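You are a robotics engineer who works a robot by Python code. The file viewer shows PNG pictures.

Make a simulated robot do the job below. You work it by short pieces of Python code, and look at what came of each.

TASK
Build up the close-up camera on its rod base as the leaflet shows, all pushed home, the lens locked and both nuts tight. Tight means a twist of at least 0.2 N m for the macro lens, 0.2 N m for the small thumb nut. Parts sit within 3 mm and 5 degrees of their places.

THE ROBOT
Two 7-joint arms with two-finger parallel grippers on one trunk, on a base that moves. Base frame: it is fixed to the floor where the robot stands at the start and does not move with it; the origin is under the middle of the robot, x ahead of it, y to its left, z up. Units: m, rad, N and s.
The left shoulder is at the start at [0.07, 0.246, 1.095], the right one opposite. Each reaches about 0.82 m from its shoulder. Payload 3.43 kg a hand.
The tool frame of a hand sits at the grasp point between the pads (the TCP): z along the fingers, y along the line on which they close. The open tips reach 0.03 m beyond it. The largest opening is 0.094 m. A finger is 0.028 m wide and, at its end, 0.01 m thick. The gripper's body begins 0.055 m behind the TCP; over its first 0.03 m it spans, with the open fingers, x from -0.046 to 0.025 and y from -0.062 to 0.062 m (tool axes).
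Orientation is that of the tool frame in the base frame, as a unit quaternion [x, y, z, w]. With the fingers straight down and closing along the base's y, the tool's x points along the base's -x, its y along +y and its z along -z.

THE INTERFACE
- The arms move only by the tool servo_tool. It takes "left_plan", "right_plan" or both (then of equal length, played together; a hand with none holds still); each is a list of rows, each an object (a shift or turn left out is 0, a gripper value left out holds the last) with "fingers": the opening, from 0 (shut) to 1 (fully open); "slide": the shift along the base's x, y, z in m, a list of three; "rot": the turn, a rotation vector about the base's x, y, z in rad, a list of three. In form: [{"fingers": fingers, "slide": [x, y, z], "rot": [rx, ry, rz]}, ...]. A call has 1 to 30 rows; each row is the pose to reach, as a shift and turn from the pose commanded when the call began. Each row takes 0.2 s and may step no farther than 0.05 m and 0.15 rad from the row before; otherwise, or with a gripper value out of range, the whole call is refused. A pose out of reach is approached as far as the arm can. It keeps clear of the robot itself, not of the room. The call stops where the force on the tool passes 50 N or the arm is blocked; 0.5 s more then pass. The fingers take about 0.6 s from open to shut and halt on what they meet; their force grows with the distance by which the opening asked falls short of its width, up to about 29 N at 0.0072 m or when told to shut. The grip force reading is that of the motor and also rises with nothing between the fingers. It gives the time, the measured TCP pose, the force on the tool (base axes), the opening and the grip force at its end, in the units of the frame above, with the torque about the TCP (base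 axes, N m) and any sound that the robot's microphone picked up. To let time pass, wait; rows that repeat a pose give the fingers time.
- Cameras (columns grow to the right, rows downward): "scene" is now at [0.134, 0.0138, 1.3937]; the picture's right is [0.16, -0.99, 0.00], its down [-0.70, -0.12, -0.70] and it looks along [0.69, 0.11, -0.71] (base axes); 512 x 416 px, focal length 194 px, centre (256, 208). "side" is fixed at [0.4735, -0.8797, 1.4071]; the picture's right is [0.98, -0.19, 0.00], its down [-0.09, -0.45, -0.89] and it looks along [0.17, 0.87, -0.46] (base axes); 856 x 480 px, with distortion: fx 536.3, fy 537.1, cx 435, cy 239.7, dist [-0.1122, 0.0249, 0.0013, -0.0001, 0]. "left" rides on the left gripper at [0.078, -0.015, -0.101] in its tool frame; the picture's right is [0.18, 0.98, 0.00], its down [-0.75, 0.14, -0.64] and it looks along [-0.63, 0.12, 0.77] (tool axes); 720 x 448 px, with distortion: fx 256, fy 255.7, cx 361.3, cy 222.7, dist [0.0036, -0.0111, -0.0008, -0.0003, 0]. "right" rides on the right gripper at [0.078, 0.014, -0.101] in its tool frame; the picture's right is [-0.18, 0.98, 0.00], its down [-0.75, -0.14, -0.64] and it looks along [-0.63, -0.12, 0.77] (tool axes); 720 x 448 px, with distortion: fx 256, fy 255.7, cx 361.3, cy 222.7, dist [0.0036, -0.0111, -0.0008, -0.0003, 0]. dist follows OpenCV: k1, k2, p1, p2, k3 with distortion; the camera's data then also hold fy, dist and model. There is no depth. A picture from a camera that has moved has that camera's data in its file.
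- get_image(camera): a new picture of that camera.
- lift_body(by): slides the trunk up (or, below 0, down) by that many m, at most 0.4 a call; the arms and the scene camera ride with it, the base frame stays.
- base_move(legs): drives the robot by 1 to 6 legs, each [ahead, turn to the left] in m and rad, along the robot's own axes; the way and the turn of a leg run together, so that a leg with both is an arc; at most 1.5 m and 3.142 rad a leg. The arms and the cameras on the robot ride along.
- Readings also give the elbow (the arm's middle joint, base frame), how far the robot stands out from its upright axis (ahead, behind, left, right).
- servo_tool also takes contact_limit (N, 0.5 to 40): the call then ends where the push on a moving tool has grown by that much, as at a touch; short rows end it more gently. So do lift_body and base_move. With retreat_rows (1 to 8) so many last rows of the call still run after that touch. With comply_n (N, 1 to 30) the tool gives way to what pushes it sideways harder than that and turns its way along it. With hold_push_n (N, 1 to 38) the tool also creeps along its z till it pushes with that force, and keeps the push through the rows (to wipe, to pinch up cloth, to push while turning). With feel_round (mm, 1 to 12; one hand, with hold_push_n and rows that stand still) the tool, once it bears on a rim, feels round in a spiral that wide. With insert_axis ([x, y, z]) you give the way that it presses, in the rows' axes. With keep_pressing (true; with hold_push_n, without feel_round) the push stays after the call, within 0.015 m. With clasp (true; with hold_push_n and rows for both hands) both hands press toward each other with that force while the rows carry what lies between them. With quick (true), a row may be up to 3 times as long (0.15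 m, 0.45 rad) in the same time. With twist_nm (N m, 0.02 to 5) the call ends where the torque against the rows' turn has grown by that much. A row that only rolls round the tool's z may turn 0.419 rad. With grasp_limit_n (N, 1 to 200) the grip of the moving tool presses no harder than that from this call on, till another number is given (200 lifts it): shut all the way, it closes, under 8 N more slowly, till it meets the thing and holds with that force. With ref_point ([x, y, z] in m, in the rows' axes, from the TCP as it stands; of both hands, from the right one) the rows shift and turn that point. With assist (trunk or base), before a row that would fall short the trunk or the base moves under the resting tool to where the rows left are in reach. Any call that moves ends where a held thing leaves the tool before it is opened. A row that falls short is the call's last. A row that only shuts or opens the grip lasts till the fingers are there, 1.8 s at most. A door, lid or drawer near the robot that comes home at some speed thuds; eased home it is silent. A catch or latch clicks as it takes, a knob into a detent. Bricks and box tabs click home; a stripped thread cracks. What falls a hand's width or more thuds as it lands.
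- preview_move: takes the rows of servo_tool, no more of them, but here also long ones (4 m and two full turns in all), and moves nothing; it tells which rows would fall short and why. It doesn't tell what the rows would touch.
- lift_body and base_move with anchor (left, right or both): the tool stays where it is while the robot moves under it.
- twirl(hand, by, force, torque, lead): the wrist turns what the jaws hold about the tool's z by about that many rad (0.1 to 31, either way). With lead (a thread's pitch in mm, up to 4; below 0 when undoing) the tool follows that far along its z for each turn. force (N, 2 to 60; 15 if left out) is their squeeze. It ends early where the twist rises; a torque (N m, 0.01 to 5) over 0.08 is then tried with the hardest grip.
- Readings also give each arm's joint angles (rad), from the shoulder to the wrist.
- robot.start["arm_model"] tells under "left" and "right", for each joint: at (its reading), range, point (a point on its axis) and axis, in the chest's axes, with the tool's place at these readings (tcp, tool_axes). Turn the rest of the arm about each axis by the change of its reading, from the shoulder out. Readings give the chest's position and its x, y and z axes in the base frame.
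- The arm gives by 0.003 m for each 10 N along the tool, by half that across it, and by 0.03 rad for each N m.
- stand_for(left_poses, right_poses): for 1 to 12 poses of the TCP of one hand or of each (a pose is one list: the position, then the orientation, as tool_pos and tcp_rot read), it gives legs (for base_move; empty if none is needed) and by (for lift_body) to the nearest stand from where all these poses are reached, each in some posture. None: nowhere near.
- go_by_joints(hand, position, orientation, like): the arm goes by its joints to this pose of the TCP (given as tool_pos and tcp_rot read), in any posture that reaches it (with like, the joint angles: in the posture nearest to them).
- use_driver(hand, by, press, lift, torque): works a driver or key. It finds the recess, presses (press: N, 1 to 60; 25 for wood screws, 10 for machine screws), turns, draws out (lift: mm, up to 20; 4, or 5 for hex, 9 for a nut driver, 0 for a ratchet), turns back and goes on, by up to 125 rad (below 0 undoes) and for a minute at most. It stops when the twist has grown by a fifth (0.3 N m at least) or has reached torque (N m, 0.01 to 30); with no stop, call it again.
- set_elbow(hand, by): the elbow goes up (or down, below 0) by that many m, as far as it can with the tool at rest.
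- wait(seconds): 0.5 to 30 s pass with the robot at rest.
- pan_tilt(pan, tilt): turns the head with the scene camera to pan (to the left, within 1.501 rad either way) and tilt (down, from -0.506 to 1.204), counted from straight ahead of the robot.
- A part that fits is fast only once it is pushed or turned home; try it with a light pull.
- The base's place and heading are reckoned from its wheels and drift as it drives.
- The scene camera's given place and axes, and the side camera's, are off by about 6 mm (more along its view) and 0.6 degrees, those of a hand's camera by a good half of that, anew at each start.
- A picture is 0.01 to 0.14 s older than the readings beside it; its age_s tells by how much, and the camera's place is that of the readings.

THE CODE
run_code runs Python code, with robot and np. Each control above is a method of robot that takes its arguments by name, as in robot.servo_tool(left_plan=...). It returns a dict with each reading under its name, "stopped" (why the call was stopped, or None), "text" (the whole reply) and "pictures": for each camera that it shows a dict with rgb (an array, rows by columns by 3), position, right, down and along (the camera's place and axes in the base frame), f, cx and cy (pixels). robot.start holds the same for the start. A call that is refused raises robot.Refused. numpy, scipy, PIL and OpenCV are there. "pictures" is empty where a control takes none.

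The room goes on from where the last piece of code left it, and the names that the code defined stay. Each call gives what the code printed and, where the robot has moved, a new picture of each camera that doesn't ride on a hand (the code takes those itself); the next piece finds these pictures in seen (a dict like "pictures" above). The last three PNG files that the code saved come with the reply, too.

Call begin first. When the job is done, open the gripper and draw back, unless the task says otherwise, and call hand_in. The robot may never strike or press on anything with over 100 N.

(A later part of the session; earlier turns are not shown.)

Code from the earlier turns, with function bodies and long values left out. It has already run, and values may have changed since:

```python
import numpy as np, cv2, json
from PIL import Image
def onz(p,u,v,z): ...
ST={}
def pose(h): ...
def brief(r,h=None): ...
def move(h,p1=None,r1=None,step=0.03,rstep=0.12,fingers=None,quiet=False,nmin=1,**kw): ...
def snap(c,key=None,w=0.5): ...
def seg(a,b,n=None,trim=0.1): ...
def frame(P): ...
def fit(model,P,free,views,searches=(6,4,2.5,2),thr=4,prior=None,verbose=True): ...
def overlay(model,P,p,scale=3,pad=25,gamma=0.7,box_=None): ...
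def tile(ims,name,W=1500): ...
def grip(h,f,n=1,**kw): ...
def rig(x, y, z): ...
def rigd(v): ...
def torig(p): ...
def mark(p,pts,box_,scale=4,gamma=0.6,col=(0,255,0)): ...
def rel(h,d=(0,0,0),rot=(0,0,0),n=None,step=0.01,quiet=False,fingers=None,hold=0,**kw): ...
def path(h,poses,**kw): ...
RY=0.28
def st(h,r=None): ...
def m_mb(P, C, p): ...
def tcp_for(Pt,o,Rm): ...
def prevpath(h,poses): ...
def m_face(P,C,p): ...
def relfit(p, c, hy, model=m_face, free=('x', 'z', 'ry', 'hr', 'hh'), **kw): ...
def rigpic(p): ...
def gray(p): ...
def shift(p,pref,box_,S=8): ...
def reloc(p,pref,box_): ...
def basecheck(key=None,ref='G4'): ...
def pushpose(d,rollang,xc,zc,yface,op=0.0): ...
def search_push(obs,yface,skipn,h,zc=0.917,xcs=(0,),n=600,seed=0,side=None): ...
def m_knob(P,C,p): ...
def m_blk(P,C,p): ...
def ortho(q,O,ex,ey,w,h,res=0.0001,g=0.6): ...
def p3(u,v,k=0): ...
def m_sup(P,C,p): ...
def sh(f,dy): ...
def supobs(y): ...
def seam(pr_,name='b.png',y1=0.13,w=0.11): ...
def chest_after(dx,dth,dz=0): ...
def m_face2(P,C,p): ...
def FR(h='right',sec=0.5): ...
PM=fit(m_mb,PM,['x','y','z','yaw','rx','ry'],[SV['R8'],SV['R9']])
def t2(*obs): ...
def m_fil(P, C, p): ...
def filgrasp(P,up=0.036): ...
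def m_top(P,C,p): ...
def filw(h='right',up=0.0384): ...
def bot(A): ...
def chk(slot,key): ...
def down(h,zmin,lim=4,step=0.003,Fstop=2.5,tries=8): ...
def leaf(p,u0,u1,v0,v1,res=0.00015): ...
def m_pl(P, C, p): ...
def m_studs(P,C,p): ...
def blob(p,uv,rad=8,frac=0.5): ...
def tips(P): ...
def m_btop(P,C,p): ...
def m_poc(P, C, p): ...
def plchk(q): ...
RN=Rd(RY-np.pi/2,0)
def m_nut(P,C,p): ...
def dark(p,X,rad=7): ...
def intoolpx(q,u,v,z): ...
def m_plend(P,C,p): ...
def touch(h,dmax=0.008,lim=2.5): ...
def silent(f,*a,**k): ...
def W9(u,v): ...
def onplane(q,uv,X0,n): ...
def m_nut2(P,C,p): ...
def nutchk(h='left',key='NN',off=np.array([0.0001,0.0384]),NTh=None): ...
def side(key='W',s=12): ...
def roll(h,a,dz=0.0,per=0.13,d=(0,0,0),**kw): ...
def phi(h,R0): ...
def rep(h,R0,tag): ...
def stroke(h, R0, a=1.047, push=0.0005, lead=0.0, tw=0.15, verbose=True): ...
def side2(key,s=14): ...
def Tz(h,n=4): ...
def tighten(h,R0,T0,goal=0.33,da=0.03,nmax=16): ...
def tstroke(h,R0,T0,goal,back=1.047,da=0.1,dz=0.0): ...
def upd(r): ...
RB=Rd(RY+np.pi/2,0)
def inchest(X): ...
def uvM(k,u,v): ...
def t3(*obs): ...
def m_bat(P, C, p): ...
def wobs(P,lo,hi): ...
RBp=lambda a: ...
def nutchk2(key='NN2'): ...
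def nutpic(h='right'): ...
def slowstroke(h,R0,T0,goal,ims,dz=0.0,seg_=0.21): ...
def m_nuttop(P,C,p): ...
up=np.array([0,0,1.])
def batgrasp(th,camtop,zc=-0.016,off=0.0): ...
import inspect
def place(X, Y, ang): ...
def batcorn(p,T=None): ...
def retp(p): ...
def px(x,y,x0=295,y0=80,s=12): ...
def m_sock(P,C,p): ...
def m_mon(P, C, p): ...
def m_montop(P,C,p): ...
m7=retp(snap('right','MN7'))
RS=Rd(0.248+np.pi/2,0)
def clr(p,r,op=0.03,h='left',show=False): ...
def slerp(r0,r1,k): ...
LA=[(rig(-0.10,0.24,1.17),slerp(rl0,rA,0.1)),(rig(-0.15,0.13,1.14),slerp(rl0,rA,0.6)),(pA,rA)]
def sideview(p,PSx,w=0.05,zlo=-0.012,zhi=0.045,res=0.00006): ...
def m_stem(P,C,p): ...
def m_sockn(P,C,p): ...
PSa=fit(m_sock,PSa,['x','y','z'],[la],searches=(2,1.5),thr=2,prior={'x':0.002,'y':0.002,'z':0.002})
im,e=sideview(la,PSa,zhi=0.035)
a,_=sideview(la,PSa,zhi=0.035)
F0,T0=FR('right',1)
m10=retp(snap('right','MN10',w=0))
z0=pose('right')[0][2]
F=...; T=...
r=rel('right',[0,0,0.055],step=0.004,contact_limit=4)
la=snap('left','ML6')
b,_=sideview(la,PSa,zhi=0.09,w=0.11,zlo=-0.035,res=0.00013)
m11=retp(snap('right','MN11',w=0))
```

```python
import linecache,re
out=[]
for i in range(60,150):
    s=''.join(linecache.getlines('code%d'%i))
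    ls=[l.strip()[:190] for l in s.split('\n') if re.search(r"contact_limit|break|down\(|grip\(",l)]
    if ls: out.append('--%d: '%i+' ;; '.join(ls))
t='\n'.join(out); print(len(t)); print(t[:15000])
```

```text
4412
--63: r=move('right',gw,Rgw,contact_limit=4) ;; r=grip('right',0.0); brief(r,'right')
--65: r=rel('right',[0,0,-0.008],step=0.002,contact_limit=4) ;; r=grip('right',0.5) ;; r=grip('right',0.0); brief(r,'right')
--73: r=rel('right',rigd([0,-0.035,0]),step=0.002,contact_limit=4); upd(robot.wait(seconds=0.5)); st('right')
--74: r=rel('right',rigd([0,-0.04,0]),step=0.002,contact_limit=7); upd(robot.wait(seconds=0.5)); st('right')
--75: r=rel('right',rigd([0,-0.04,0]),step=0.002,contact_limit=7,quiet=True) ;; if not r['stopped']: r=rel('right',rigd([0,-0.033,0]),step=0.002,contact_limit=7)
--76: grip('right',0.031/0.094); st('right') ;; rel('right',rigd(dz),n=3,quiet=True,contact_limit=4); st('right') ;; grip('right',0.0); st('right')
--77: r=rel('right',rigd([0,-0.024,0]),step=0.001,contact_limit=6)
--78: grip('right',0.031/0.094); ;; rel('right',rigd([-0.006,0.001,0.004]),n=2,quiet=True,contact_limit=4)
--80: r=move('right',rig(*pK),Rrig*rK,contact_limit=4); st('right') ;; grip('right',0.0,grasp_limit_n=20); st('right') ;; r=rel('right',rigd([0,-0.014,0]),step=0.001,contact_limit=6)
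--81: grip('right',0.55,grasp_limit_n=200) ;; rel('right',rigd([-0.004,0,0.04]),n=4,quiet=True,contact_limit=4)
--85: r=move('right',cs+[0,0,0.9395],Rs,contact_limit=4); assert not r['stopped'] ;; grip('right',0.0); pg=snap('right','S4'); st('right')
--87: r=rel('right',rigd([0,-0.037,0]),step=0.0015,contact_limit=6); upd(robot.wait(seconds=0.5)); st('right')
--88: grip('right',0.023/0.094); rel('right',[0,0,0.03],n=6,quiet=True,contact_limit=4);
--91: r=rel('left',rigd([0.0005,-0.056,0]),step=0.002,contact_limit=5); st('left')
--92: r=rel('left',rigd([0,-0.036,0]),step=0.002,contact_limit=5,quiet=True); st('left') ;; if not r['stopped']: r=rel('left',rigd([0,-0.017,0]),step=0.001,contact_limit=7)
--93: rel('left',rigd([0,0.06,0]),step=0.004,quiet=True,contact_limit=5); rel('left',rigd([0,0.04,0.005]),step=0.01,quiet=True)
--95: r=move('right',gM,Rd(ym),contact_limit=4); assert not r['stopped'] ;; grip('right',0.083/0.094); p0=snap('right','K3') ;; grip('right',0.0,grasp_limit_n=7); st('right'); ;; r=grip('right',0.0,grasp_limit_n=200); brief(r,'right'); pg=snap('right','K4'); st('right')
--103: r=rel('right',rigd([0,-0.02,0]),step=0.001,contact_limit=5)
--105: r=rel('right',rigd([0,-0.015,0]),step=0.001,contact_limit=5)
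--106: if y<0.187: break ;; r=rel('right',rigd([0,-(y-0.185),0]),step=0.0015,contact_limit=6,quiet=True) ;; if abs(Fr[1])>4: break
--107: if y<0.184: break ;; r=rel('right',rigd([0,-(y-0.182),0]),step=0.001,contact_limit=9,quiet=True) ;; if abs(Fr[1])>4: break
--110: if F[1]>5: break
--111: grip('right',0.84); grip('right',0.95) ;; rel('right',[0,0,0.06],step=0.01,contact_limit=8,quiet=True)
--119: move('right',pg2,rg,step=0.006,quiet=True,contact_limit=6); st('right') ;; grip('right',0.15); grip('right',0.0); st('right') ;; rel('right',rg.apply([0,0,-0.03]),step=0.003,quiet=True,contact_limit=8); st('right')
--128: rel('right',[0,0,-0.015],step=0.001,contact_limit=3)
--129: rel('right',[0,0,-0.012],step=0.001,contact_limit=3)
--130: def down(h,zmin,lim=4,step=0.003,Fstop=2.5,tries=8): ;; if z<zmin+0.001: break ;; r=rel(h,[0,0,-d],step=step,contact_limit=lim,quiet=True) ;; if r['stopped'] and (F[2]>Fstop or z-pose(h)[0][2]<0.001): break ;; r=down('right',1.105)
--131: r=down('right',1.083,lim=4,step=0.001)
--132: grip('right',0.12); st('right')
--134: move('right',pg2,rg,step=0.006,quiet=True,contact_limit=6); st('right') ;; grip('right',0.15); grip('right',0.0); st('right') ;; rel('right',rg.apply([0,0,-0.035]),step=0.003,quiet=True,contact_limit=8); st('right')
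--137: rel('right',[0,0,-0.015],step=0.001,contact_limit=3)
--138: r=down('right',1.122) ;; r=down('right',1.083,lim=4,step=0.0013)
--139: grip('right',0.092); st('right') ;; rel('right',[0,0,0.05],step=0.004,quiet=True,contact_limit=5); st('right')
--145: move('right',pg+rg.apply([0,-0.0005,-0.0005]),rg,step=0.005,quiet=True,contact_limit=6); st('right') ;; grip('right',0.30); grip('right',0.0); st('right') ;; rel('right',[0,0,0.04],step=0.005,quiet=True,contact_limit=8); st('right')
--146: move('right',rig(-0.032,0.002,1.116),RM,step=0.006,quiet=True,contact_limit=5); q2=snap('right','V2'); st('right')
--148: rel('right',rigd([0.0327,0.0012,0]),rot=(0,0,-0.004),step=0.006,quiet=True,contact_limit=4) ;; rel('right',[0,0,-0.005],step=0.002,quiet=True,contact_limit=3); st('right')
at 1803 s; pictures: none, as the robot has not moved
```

```python
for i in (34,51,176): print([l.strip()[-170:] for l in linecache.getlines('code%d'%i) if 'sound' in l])
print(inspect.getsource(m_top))
path('right',[(rig(0.0,-0.02,1.24),RS),(rig(0.06,-0.22,1.22),RB)],step=0.02)
path('left',[LA[1],LA[0]],step=0.01)
path('left',[(rig(0,0.17,1.17),RN)],step=0.015,fingers=0.062/0.094)
f1=snap('left','FT1')
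print(torig(frame(PM)[0]),{k:round(float(v),4) for k,v in PM.items() if k!='R0'})
Image.fromarray(overlay(m_mb,PM,f1,scale=4,box_=(200,0,520,280))).save('a.png')
```

```text
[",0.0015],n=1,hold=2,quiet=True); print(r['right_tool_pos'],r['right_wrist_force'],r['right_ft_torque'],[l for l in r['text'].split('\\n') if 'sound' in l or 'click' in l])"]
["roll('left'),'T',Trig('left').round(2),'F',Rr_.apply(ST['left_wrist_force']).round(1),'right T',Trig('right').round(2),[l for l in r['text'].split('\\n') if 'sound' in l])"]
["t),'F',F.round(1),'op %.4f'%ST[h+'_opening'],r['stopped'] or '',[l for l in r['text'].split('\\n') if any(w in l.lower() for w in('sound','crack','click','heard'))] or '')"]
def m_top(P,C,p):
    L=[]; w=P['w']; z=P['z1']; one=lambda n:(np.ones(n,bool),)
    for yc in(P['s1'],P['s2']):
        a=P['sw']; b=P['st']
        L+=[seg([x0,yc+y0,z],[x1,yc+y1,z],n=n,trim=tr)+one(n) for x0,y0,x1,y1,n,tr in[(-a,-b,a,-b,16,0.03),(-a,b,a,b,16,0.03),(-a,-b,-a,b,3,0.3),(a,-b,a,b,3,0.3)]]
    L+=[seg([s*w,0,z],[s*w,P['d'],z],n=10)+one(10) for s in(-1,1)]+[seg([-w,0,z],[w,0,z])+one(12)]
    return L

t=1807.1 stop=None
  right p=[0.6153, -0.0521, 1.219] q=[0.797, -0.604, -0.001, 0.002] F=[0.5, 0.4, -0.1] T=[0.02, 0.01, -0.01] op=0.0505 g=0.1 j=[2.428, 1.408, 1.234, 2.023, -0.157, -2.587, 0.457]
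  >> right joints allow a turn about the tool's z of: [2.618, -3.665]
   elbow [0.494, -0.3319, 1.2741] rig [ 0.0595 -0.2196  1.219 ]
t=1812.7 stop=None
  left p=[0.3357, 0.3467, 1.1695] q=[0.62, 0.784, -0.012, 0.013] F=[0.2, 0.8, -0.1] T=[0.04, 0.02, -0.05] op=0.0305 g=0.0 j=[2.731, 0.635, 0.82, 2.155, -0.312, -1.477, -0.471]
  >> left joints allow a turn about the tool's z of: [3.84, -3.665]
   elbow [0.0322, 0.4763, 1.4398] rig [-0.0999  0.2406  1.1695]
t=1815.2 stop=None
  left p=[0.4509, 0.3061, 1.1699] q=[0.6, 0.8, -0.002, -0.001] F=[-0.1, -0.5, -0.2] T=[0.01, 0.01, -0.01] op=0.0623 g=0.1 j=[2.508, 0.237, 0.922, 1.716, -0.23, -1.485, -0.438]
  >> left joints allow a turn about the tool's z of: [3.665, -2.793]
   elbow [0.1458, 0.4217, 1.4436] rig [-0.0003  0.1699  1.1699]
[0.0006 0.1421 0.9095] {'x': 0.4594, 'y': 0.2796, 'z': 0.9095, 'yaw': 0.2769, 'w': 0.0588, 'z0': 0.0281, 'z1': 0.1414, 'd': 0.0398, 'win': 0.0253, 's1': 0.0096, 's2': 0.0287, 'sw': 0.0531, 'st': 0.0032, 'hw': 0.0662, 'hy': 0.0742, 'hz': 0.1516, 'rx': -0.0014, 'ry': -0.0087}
at 1816 s; pictures: scene, side, a.png
```

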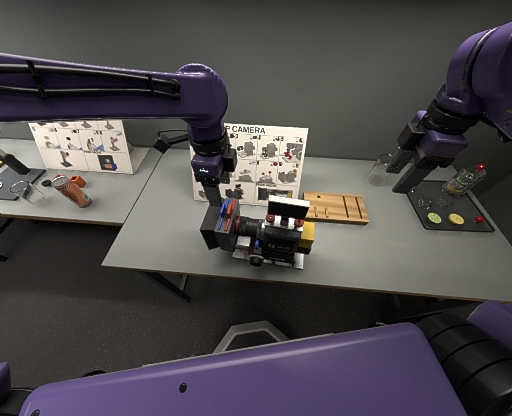

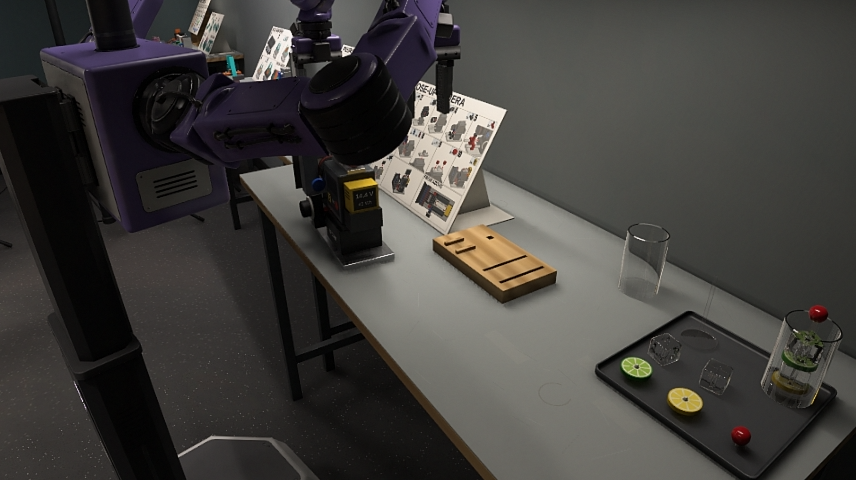

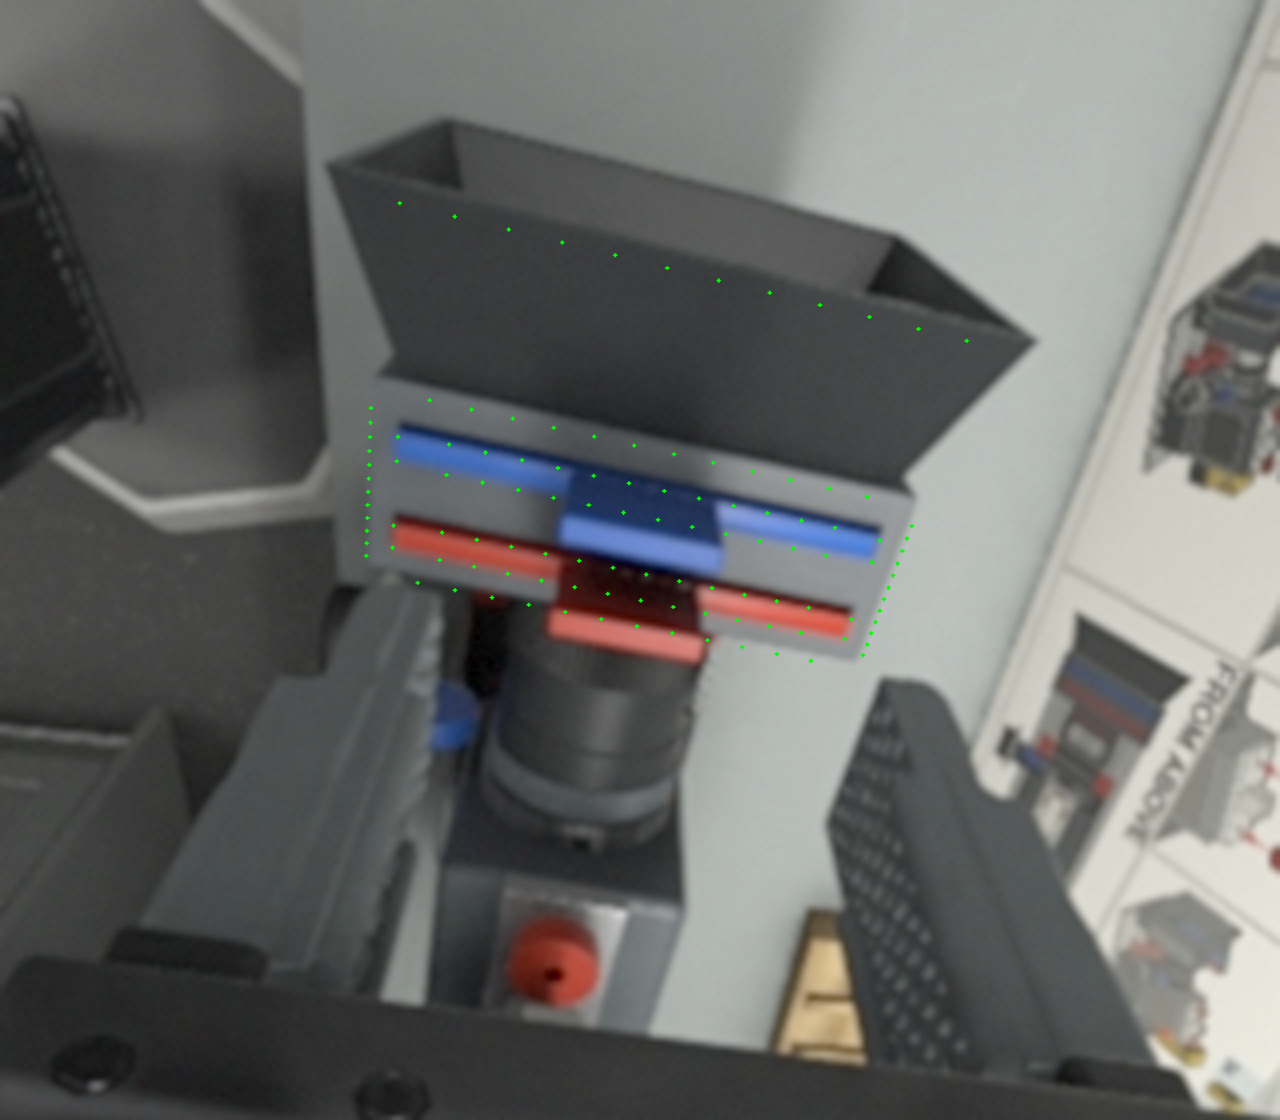

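```python
path('left',[(rig(0,0.19,1.135),RN)],step=0.01)
f2=snap('left','FT2')
def m_tabs(P,C,p):
    L=[]; one=lambda n:(np.ones(n,bool),); a,b=P['a'],P['b']
    for yc in (0,-P['d']):
        L+=[seg([-a,yc-b,0],[a,yc-b,0],n=10)+one(10),seg([-a,yc+b,0],[a,yc+b,0],n=10)+one(10),seg([-a,yc-b,0],[-a,yc+b,0],n=3,trim=0.3)+one(3),seg([a,yc-b,0],[a,yc+b,0],n=3,trim=0.3)+one(3)]
    return L
for z in (1.075,1.08,1.085):
    print(z,[torig(onz(f1,200+x/4-0.4,y/4-0.4,z)).round(4) for x,y in ((562,514),(724,548),(551,612),(706,642))])
c_=onz(f1,200+641/4-0.4,542/4-0.4,1.081); PT=dict(x=c_[0],y=c_[1],z=c_[2],yaw=RY,rx=0,ry=0,a=0.015,b=0.0025,d=0.019)
tile([overlay(m_tabs,PT,p,scale=8,pad=15) for p in (f1,f2)],'a.png',1900)
```

```text
t=1817.1 stop=None
  left p=[0.4455, 0.3258, 1.1348] q=[0.603, 0.797, 0.001, 0.001] F=[0.4, 0.0, 0.6] T=[-0.02, 0.02, 0.01] op=0.0623 g=0.1 j=[2.473, 0.279, 0.871, 1.784, -0.339, -1.381, -0.485]
  >> left joints allow a turn about the tool's z of: [3.665, -2.967]
   elbow [0.1455, 0.4345, 1.4338] rig [-0.0001  0.1904  1.1348]
1.075 [array([-0.0172,  0.1737,  1.075 ]), array([0.0155, 0.1735, 1.075 ]), array([-0.0164,  0.153 ,  1.075 ]), array([0.0169, 0.153 , 1.075 ])]
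1.08 [array([-0.0172,  0.1755,  1.08  ]), array([0.0148, 0.1754, 1.08  ]), array([-0.0164,  0.1554,  1.08  ]), array([0.0161, 0.1554, 1.08  ])]
1.085 [array([-0.0171,  0.1774,  1.085 ]), array([0.014 , 0.1772, 1.085 ]), array([-0.0164,  0.1577,  1.085 ]), array([0.0153, 0.1577, 1.085 ])]
at 1818 s; pictures: scene, side, a.png
```

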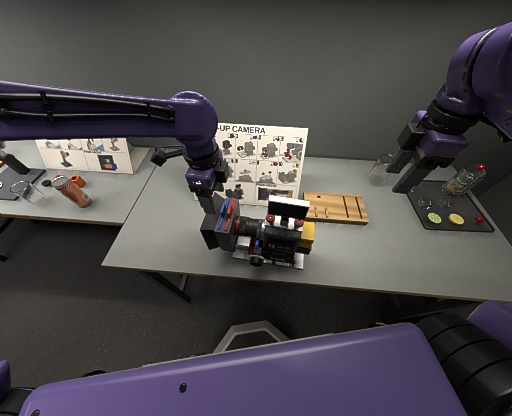

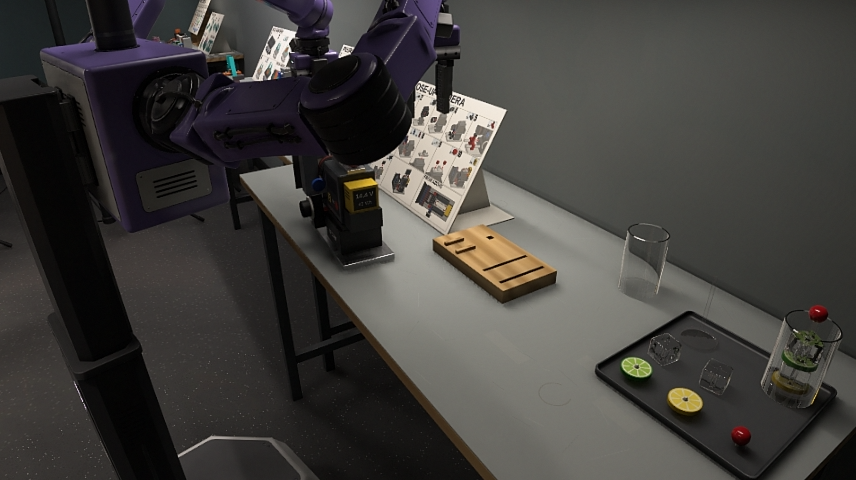

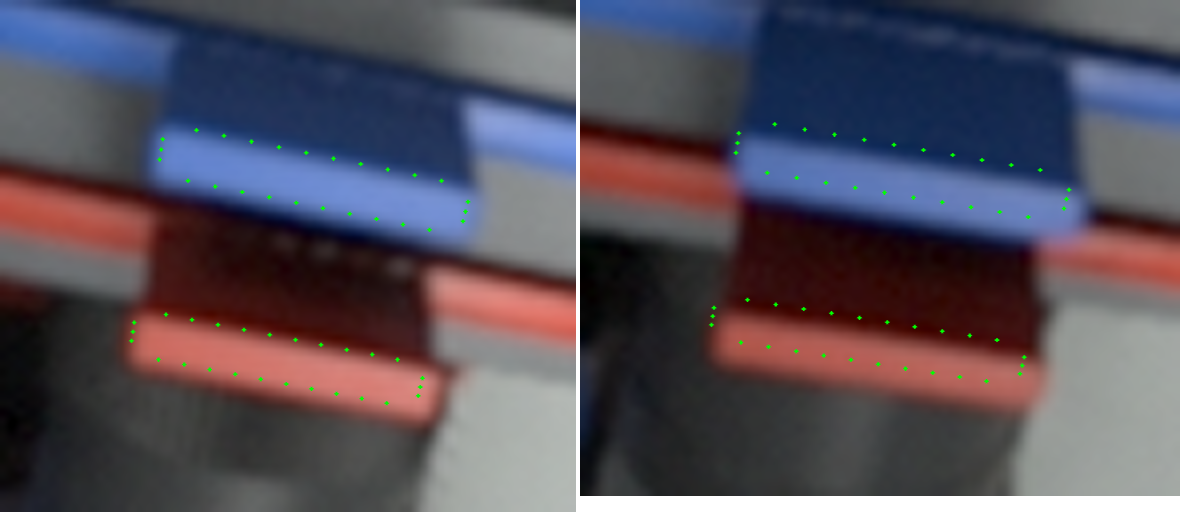

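```python
c_=rig(-0.0005,0.1725,1.082); PT.update(x=c_[0],y=c_[1],z=c_[2],a=0.016)
PT=fit(m_tabs,PT,['x','y','z','a','d'],[f1,f2],searches=(3,2,1.5)); ct=torig(frame(PT)[0]); print(ct)
move('left',rig(ct[0],ct[1]+0.006,1.13),RN,fingers=0.05/0.094,step=0.005,quiet=True)
r=move('left',rig(ct[0],ct[1]+0.006,1.095),RN,contact_limit=3,step=0.003)
f3=snap('left','FT3')
Q=fit(m_tabs,PT,['x','y'],[f3],searches=(3,2,1.5)); print(f3['tq'].inv().apply(frame(Q)[0]-f3['tp']))
Image.fromarray(overlay(m_tabs,Q,f3,scale=6,box_=(270,80,450,260))).save('a.png')
```

```text
n [52, 52] mad 0.25 x=0.4486(0.2) y=0.3113(0.3) z=1.0878(0.6) a=0.0155(0.1) d=0.0182(0.1)
[-0.001   0.1756  1.0878]
t=1821.6 stop=None
  left p=[0.4485, 0.3187, 1.0948] q=[0.6, 0.8, -0.002, -0.001] F=[0.3, -0.2, -0.4] T=[-0.03, -0.04, -0.04] op=0.0502 g=0.0 j=[2.407, 0.244, 0.85, 1.806, -0.422, -1.278, -0.473]
  >> left joints allow a turn about the tool's z of: [3.665, -2.793]
n [52] mad 0.26 x=0.4475(0.1) y=0.3126(0.1)
[-0.0058 -0.0025  0.007 ]
at 1822 s; pictures: scene, side, a.png
```

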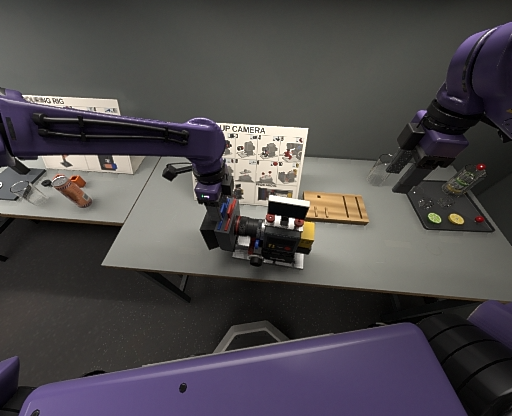

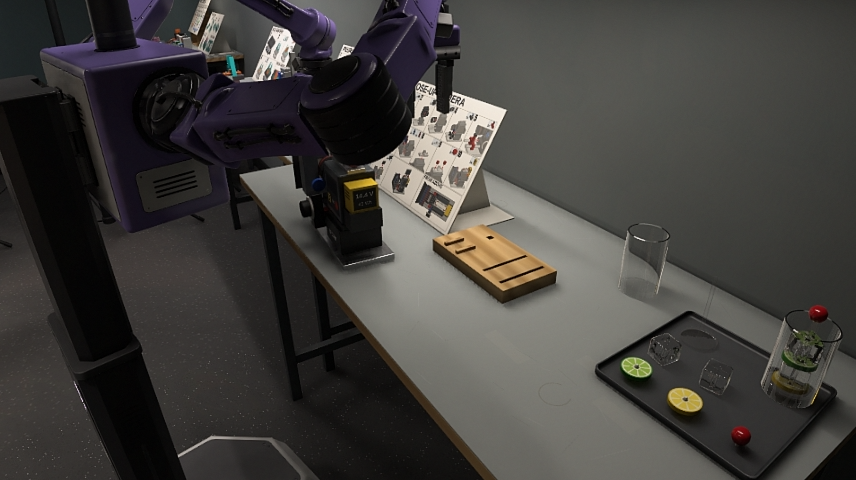

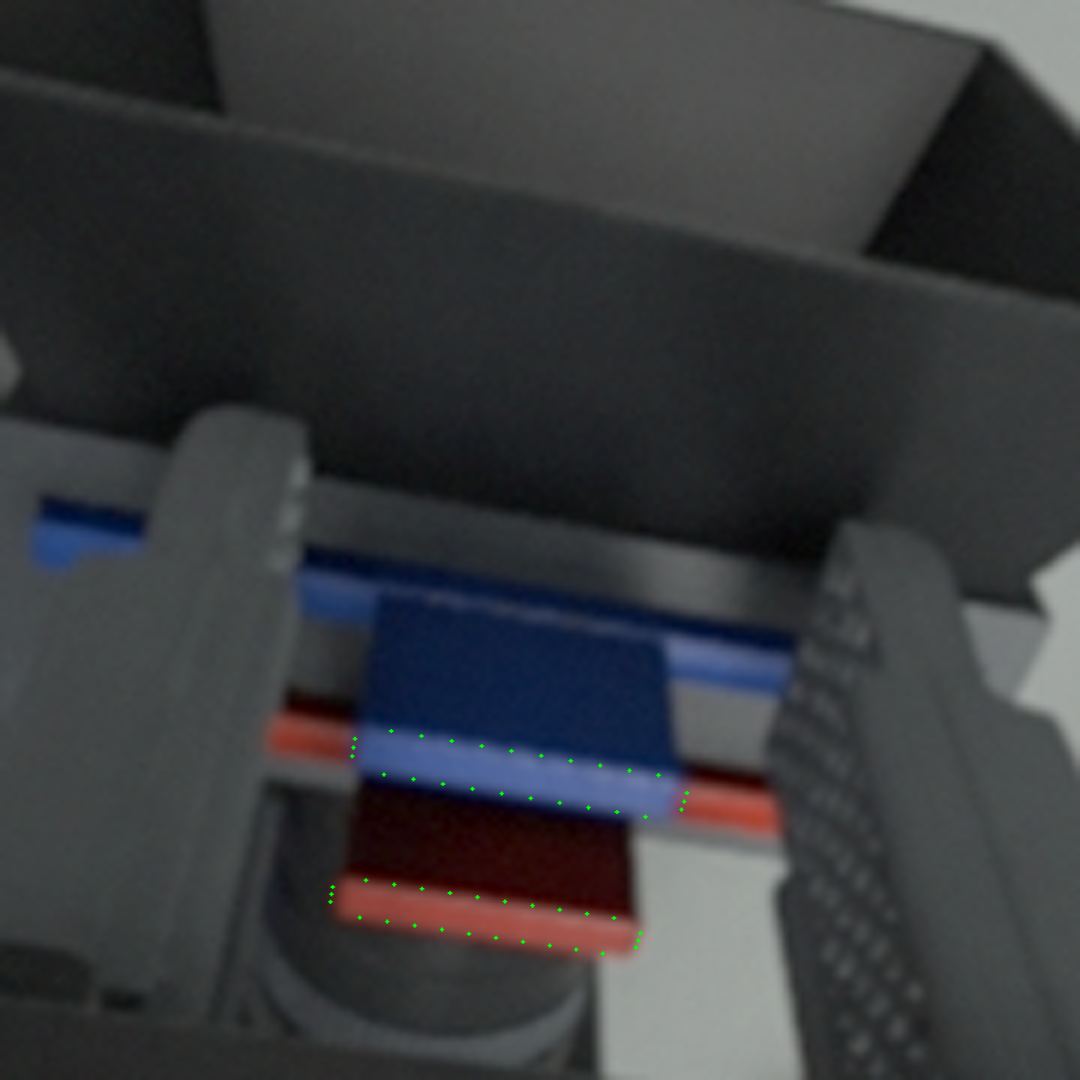

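```python
rel('left',rigd([-0.002,-0.002,0]),n=3,quiet=True)
F0,T0=FR('left',1); print(F0.round(1))
grip('left',0.038/0.094); r=grip('left',0,grasp_limit_n=6); brief(r,'left'); F,T=FR('left'); print(F.round(1),T.round(2))
if abs(F[0])>1.5: rel('left',rigd([np.sign(F[0])*0.0007,0,0]),n=1,quiet=True)
r=grip('left',0,n=3,grasp_limit_n=200); F,T=FR('left'); print(F.round(1),T.round(2),ST['left_opening'])
z0=pose('left')[0][2]
for k in range(5):
    rel('left',[0,0,0.001],n=2,quiet=True)
    F,T=FR('left',0.6); print(torig(pose('left')[0]),F.round(1),T.round(2))
    if F[2]<-3.5 or pose('left')[0][2]>z0+0.0025: break
```

```text
[0.1 0.4 0. ]
t=1825.7 stop=None
  left p=[0.4451, 0.3173, 1.0931] q=[0.601, 0.799, -0.001, 0.001] F=[1.5, -0.6, 0.8] T=[-0.02, -0.09, 0.04] op=0.0317 g=6.5 j=[2.412, 0.244, 0.85, 1.819, -0.424, -1.269, -0.468]
  >> left joints allow a turn about the tool's z of: [3.665, -2.793]
[ 2.  -0.5  0.9] [-0.07 -0.1   0.04]
[ 0.2 -0.5  1.2] [-0.01  0.04 -0.03] 0.031
[-0.0025  0.1816  1.0958] [ 0.5 -0.3 -1.1] [-0.02  0.01 -0.05]
[-0.0026  0.1816  1.0952] [ 1.7  0.4 -1.6] [-0.   -0.04  0.01]
[-0.0014  0.1812  1.0965] [ 1.1 -0.4 -0.9] [-0.   -0.01  0.  ]
[-0.0026  0.1804  1.0976] [ 0.8  0.1 -0.1] [ 0.03 -0.01  0.  ]
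at 1833 s; pictures: scene, side
```

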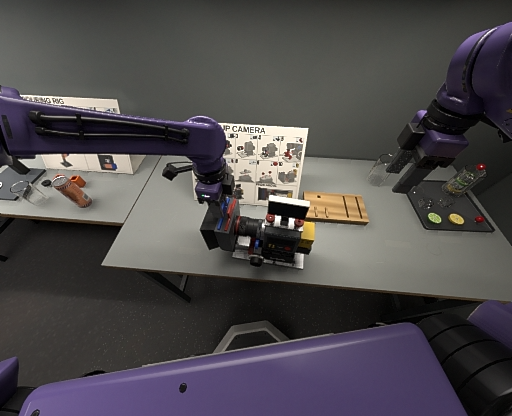

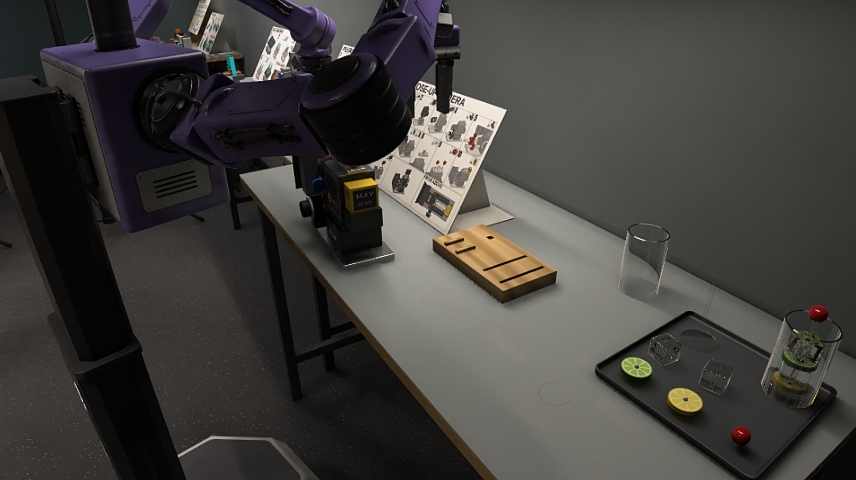

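```python
for k in range(9):
    rel('left',[0,0,-0.0015],n=2,quiet=True)
    F,T=FR('left',0.6); print(torig(pose('left')[0]),F.round(1),T.round(2))
    if F[2]>12: break
z0=pose('left')[0][2]
f4=snap('left','FT4')
for k in range(10):
    rel('left',[0,0,0.002 if F[2]>6 else 0.001],n=2,quiet=True)
    F,T=FR('left',0.6); print(torig(pose('left')[0]),F.round(1),T.round(2))
    if F[2]<-3.0 or pose('left')[0][2]>z0+0.0025: break
f5=snap('left','FT5')
tile([mark(p,[],(270,80,450,260),5,0.7) for p in (f4,f5)],'a.png',1900)
```

```text
[-0.0026  0.1805  1.0976] [-0.5  0.5 -1. ] [ 0.05 -0.02  0.  ]
[-0.0004  0.1806  1.0953] [-0.3 -0.5 -0.8] [-0.02  0.03  0.01]
[-0.0017  0.1818  1.094 ] [0.3 0.1 0.8] [0.01 0.03 0.01]
[-0.0017  0.1817  1.094 ] [-0.5  0.2  1.9] [-0.02  0.06  0.01]
[-0.0017  0.1816  1.0939] [-0.6  0.7  7.6] [0.02 0.11 0.02]
[-0.0017  0.1814  1.0939] [ 0.5  2.1 11. ] [0.09 0.15 0.  ]
[-0.0003  0.1815  1.0947] [-0.6  1.8 13.4] [0.04 0.18 0.02]
[-0.0004  0.1815  1.0947] [0.  0.4 8.7] [0.07 0.07 0.01]
[-0.0004  0.1815  1.0947] [-0.5  0.5  5.4] [-0.01  0.03  0.03]
[-0.0004  0.1819  1.0947] [ 1.1 -0.6  2.9] [-0.11 -0.03  0.  ]
[-0.0003  0.1817  1.0947] [-0.6 -0.7 -0.5] [-0.02 -0.01 -0.04]
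[-0.0017  0.1806  1.0942] [-0.4  0.6 -1.3] [ 0.02 -0.02  0.  ]
[-0.0009  0.1816  1.0946] [ 0.1 -0.4 -1.3] [ 0.04 -0.02  0.  ]
[-0.0022  0.1807  1.0959] [ 0.5 -0.5 -0.1] [0.01 0.01 0.  ]
[-0.0014  0.1805  1.0967] [ 0.2  0.9 -0.4] [0.   0.   0.01]
[-0.0007  0.1804  1.0981] [ 0.3  0.2 -1.2] [ 0.01 -0.04  0.  ]
at 1853 s; pictures: scene, side, a.png
```

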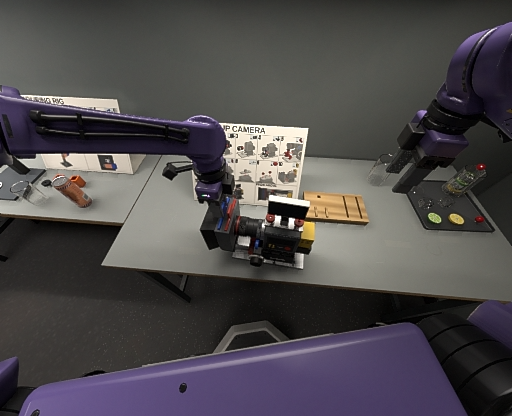

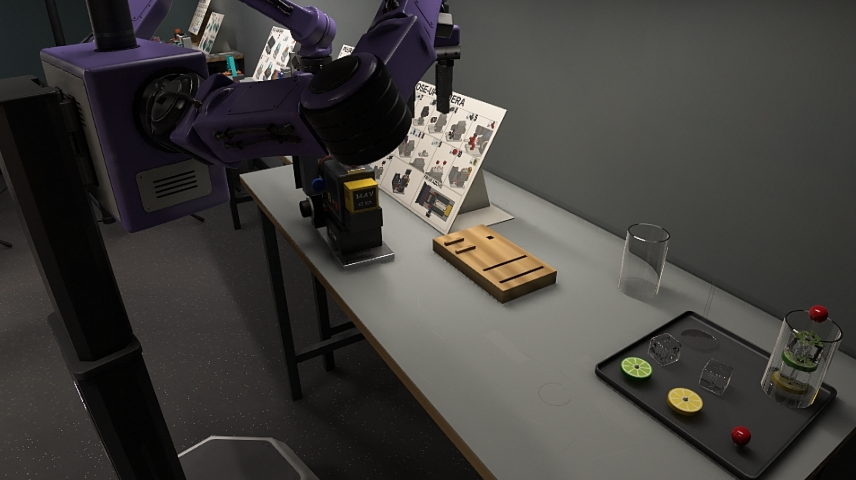

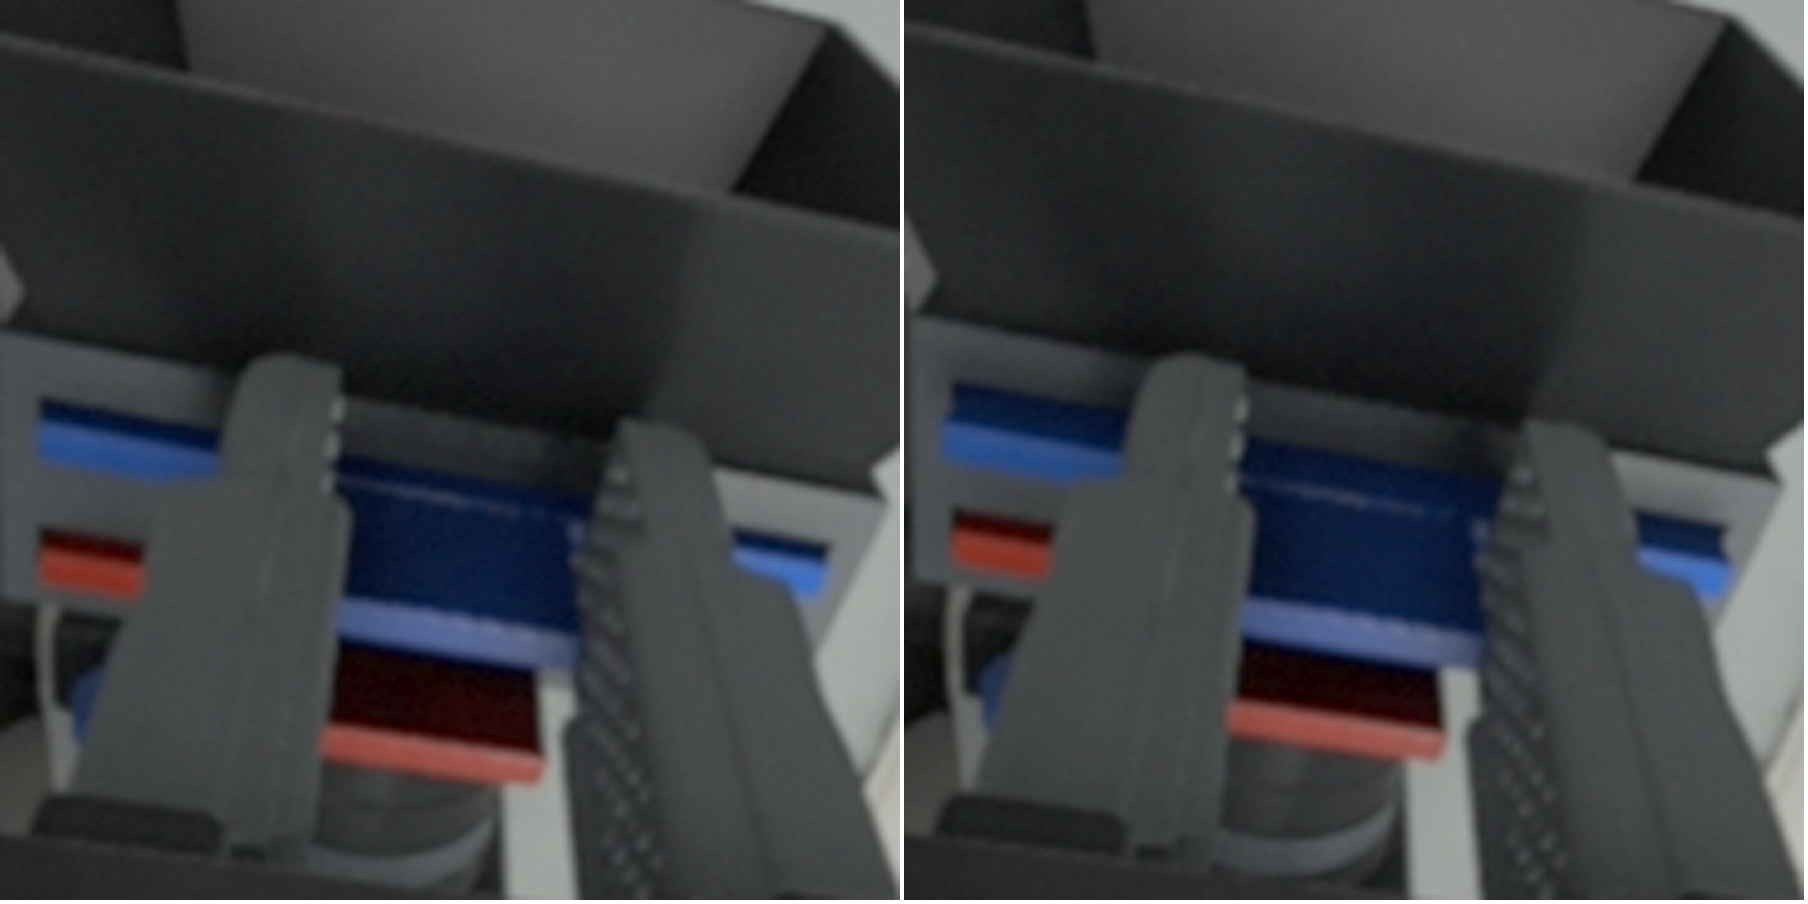

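```python
for k in range(9):
    rel('left',[0,0,-0.0015],n=2,quiet=True)
    F,T=FR('left',0.6); print(torig(pose('left')[0]),F.round(1),T.round(2))
    if F[2]>5: break
rel('left',[0,0,0.001],n=1,quiet=True)
grip('left',0.036/0.094); grip('left',0.05/0.094)
f6=snap('left','FT6')
pl_=torig(pose('left')[0])
r=move('left',rig(pl_[0],pl_[1]-0.0195-0.0135,pl_[2]),RN,contact_limit=3,step=0.003)
f7=snap('left','FT7')
Q=fit(m_tabs,PT,['x','y'],[f7],searches=(3,2,1.5)); print(f7['tq'].inv().apply(frame(Q)[0]-rigd([0,0.019,0])-f7['tp']))
tile([mark(f6,[],(270,80,450,260),5,0.7),overlay(m_tabs,Q,f7,scale=5,box_=(270,60,450,240))],'a.png',1900)
for n in ('PSu','PS2','PF2','PK'):
    P=globals()[n]; print(n,torig(frame(P)[0]),{k:round(float(v),4) for k,v in P.items() if k not in('R0','x','y','z')})
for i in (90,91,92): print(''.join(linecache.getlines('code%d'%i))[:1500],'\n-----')
```

```text
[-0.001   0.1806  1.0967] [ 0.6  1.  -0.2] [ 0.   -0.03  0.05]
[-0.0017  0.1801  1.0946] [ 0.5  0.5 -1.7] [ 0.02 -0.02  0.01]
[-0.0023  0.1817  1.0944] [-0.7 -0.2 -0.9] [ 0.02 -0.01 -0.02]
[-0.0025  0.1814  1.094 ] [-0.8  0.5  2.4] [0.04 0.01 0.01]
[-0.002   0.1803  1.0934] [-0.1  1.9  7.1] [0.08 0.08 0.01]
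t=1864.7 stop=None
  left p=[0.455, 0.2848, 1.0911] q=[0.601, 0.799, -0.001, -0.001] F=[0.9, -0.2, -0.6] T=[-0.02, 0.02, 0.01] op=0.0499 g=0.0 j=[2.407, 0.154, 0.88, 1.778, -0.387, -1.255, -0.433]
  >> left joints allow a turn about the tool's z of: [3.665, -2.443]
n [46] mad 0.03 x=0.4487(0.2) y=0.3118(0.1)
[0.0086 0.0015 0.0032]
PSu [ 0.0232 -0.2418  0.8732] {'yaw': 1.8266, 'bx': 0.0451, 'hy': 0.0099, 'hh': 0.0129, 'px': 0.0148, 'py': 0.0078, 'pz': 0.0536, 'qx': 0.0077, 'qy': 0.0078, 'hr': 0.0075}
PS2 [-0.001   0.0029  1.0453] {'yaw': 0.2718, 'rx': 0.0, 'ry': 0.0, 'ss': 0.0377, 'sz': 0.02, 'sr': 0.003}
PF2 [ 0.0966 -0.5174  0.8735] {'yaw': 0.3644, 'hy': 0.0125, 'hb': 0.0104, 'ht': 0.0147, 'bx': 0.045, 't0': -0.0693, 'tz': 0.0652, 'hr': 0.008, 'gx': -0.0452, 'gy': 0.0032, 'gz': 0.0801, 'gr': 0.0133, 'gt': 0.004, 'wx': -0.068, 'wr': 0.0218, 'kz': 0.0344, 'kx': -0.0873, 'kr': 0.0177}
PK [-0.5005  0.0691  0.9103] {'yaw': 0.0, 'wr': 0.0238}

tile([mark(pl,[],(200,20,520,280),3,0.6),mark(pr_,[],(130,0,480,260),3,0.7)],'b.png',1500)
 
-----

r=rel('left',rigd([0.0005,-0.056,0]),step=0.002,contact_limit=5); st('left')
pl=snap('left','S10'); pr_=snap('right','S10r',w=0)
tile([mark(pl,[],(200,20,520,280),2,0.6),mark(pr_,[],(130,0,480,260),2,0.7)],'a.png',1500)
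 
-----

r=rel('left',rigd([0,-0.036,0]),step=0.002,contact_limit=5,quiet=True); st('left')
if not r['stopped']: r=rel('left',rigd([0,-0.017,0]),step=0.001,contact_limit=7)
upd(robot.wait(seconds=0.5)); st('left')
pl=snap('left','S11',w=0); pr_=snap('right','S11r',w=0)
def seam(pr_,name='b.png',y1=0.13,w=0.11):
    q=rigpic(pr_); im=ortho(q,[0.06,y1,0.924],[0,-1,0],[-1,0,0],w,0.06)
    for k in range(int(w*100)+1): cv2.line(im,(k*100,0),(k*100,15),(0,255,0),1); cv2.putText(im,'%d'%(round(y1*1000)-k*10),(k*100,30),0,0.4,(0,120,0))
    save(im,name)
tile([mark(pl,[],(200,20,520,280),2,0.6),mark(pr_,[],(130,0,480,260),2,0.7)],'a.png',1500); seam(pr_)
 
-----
at 1865 s; pictures: scene, side, a.png
```

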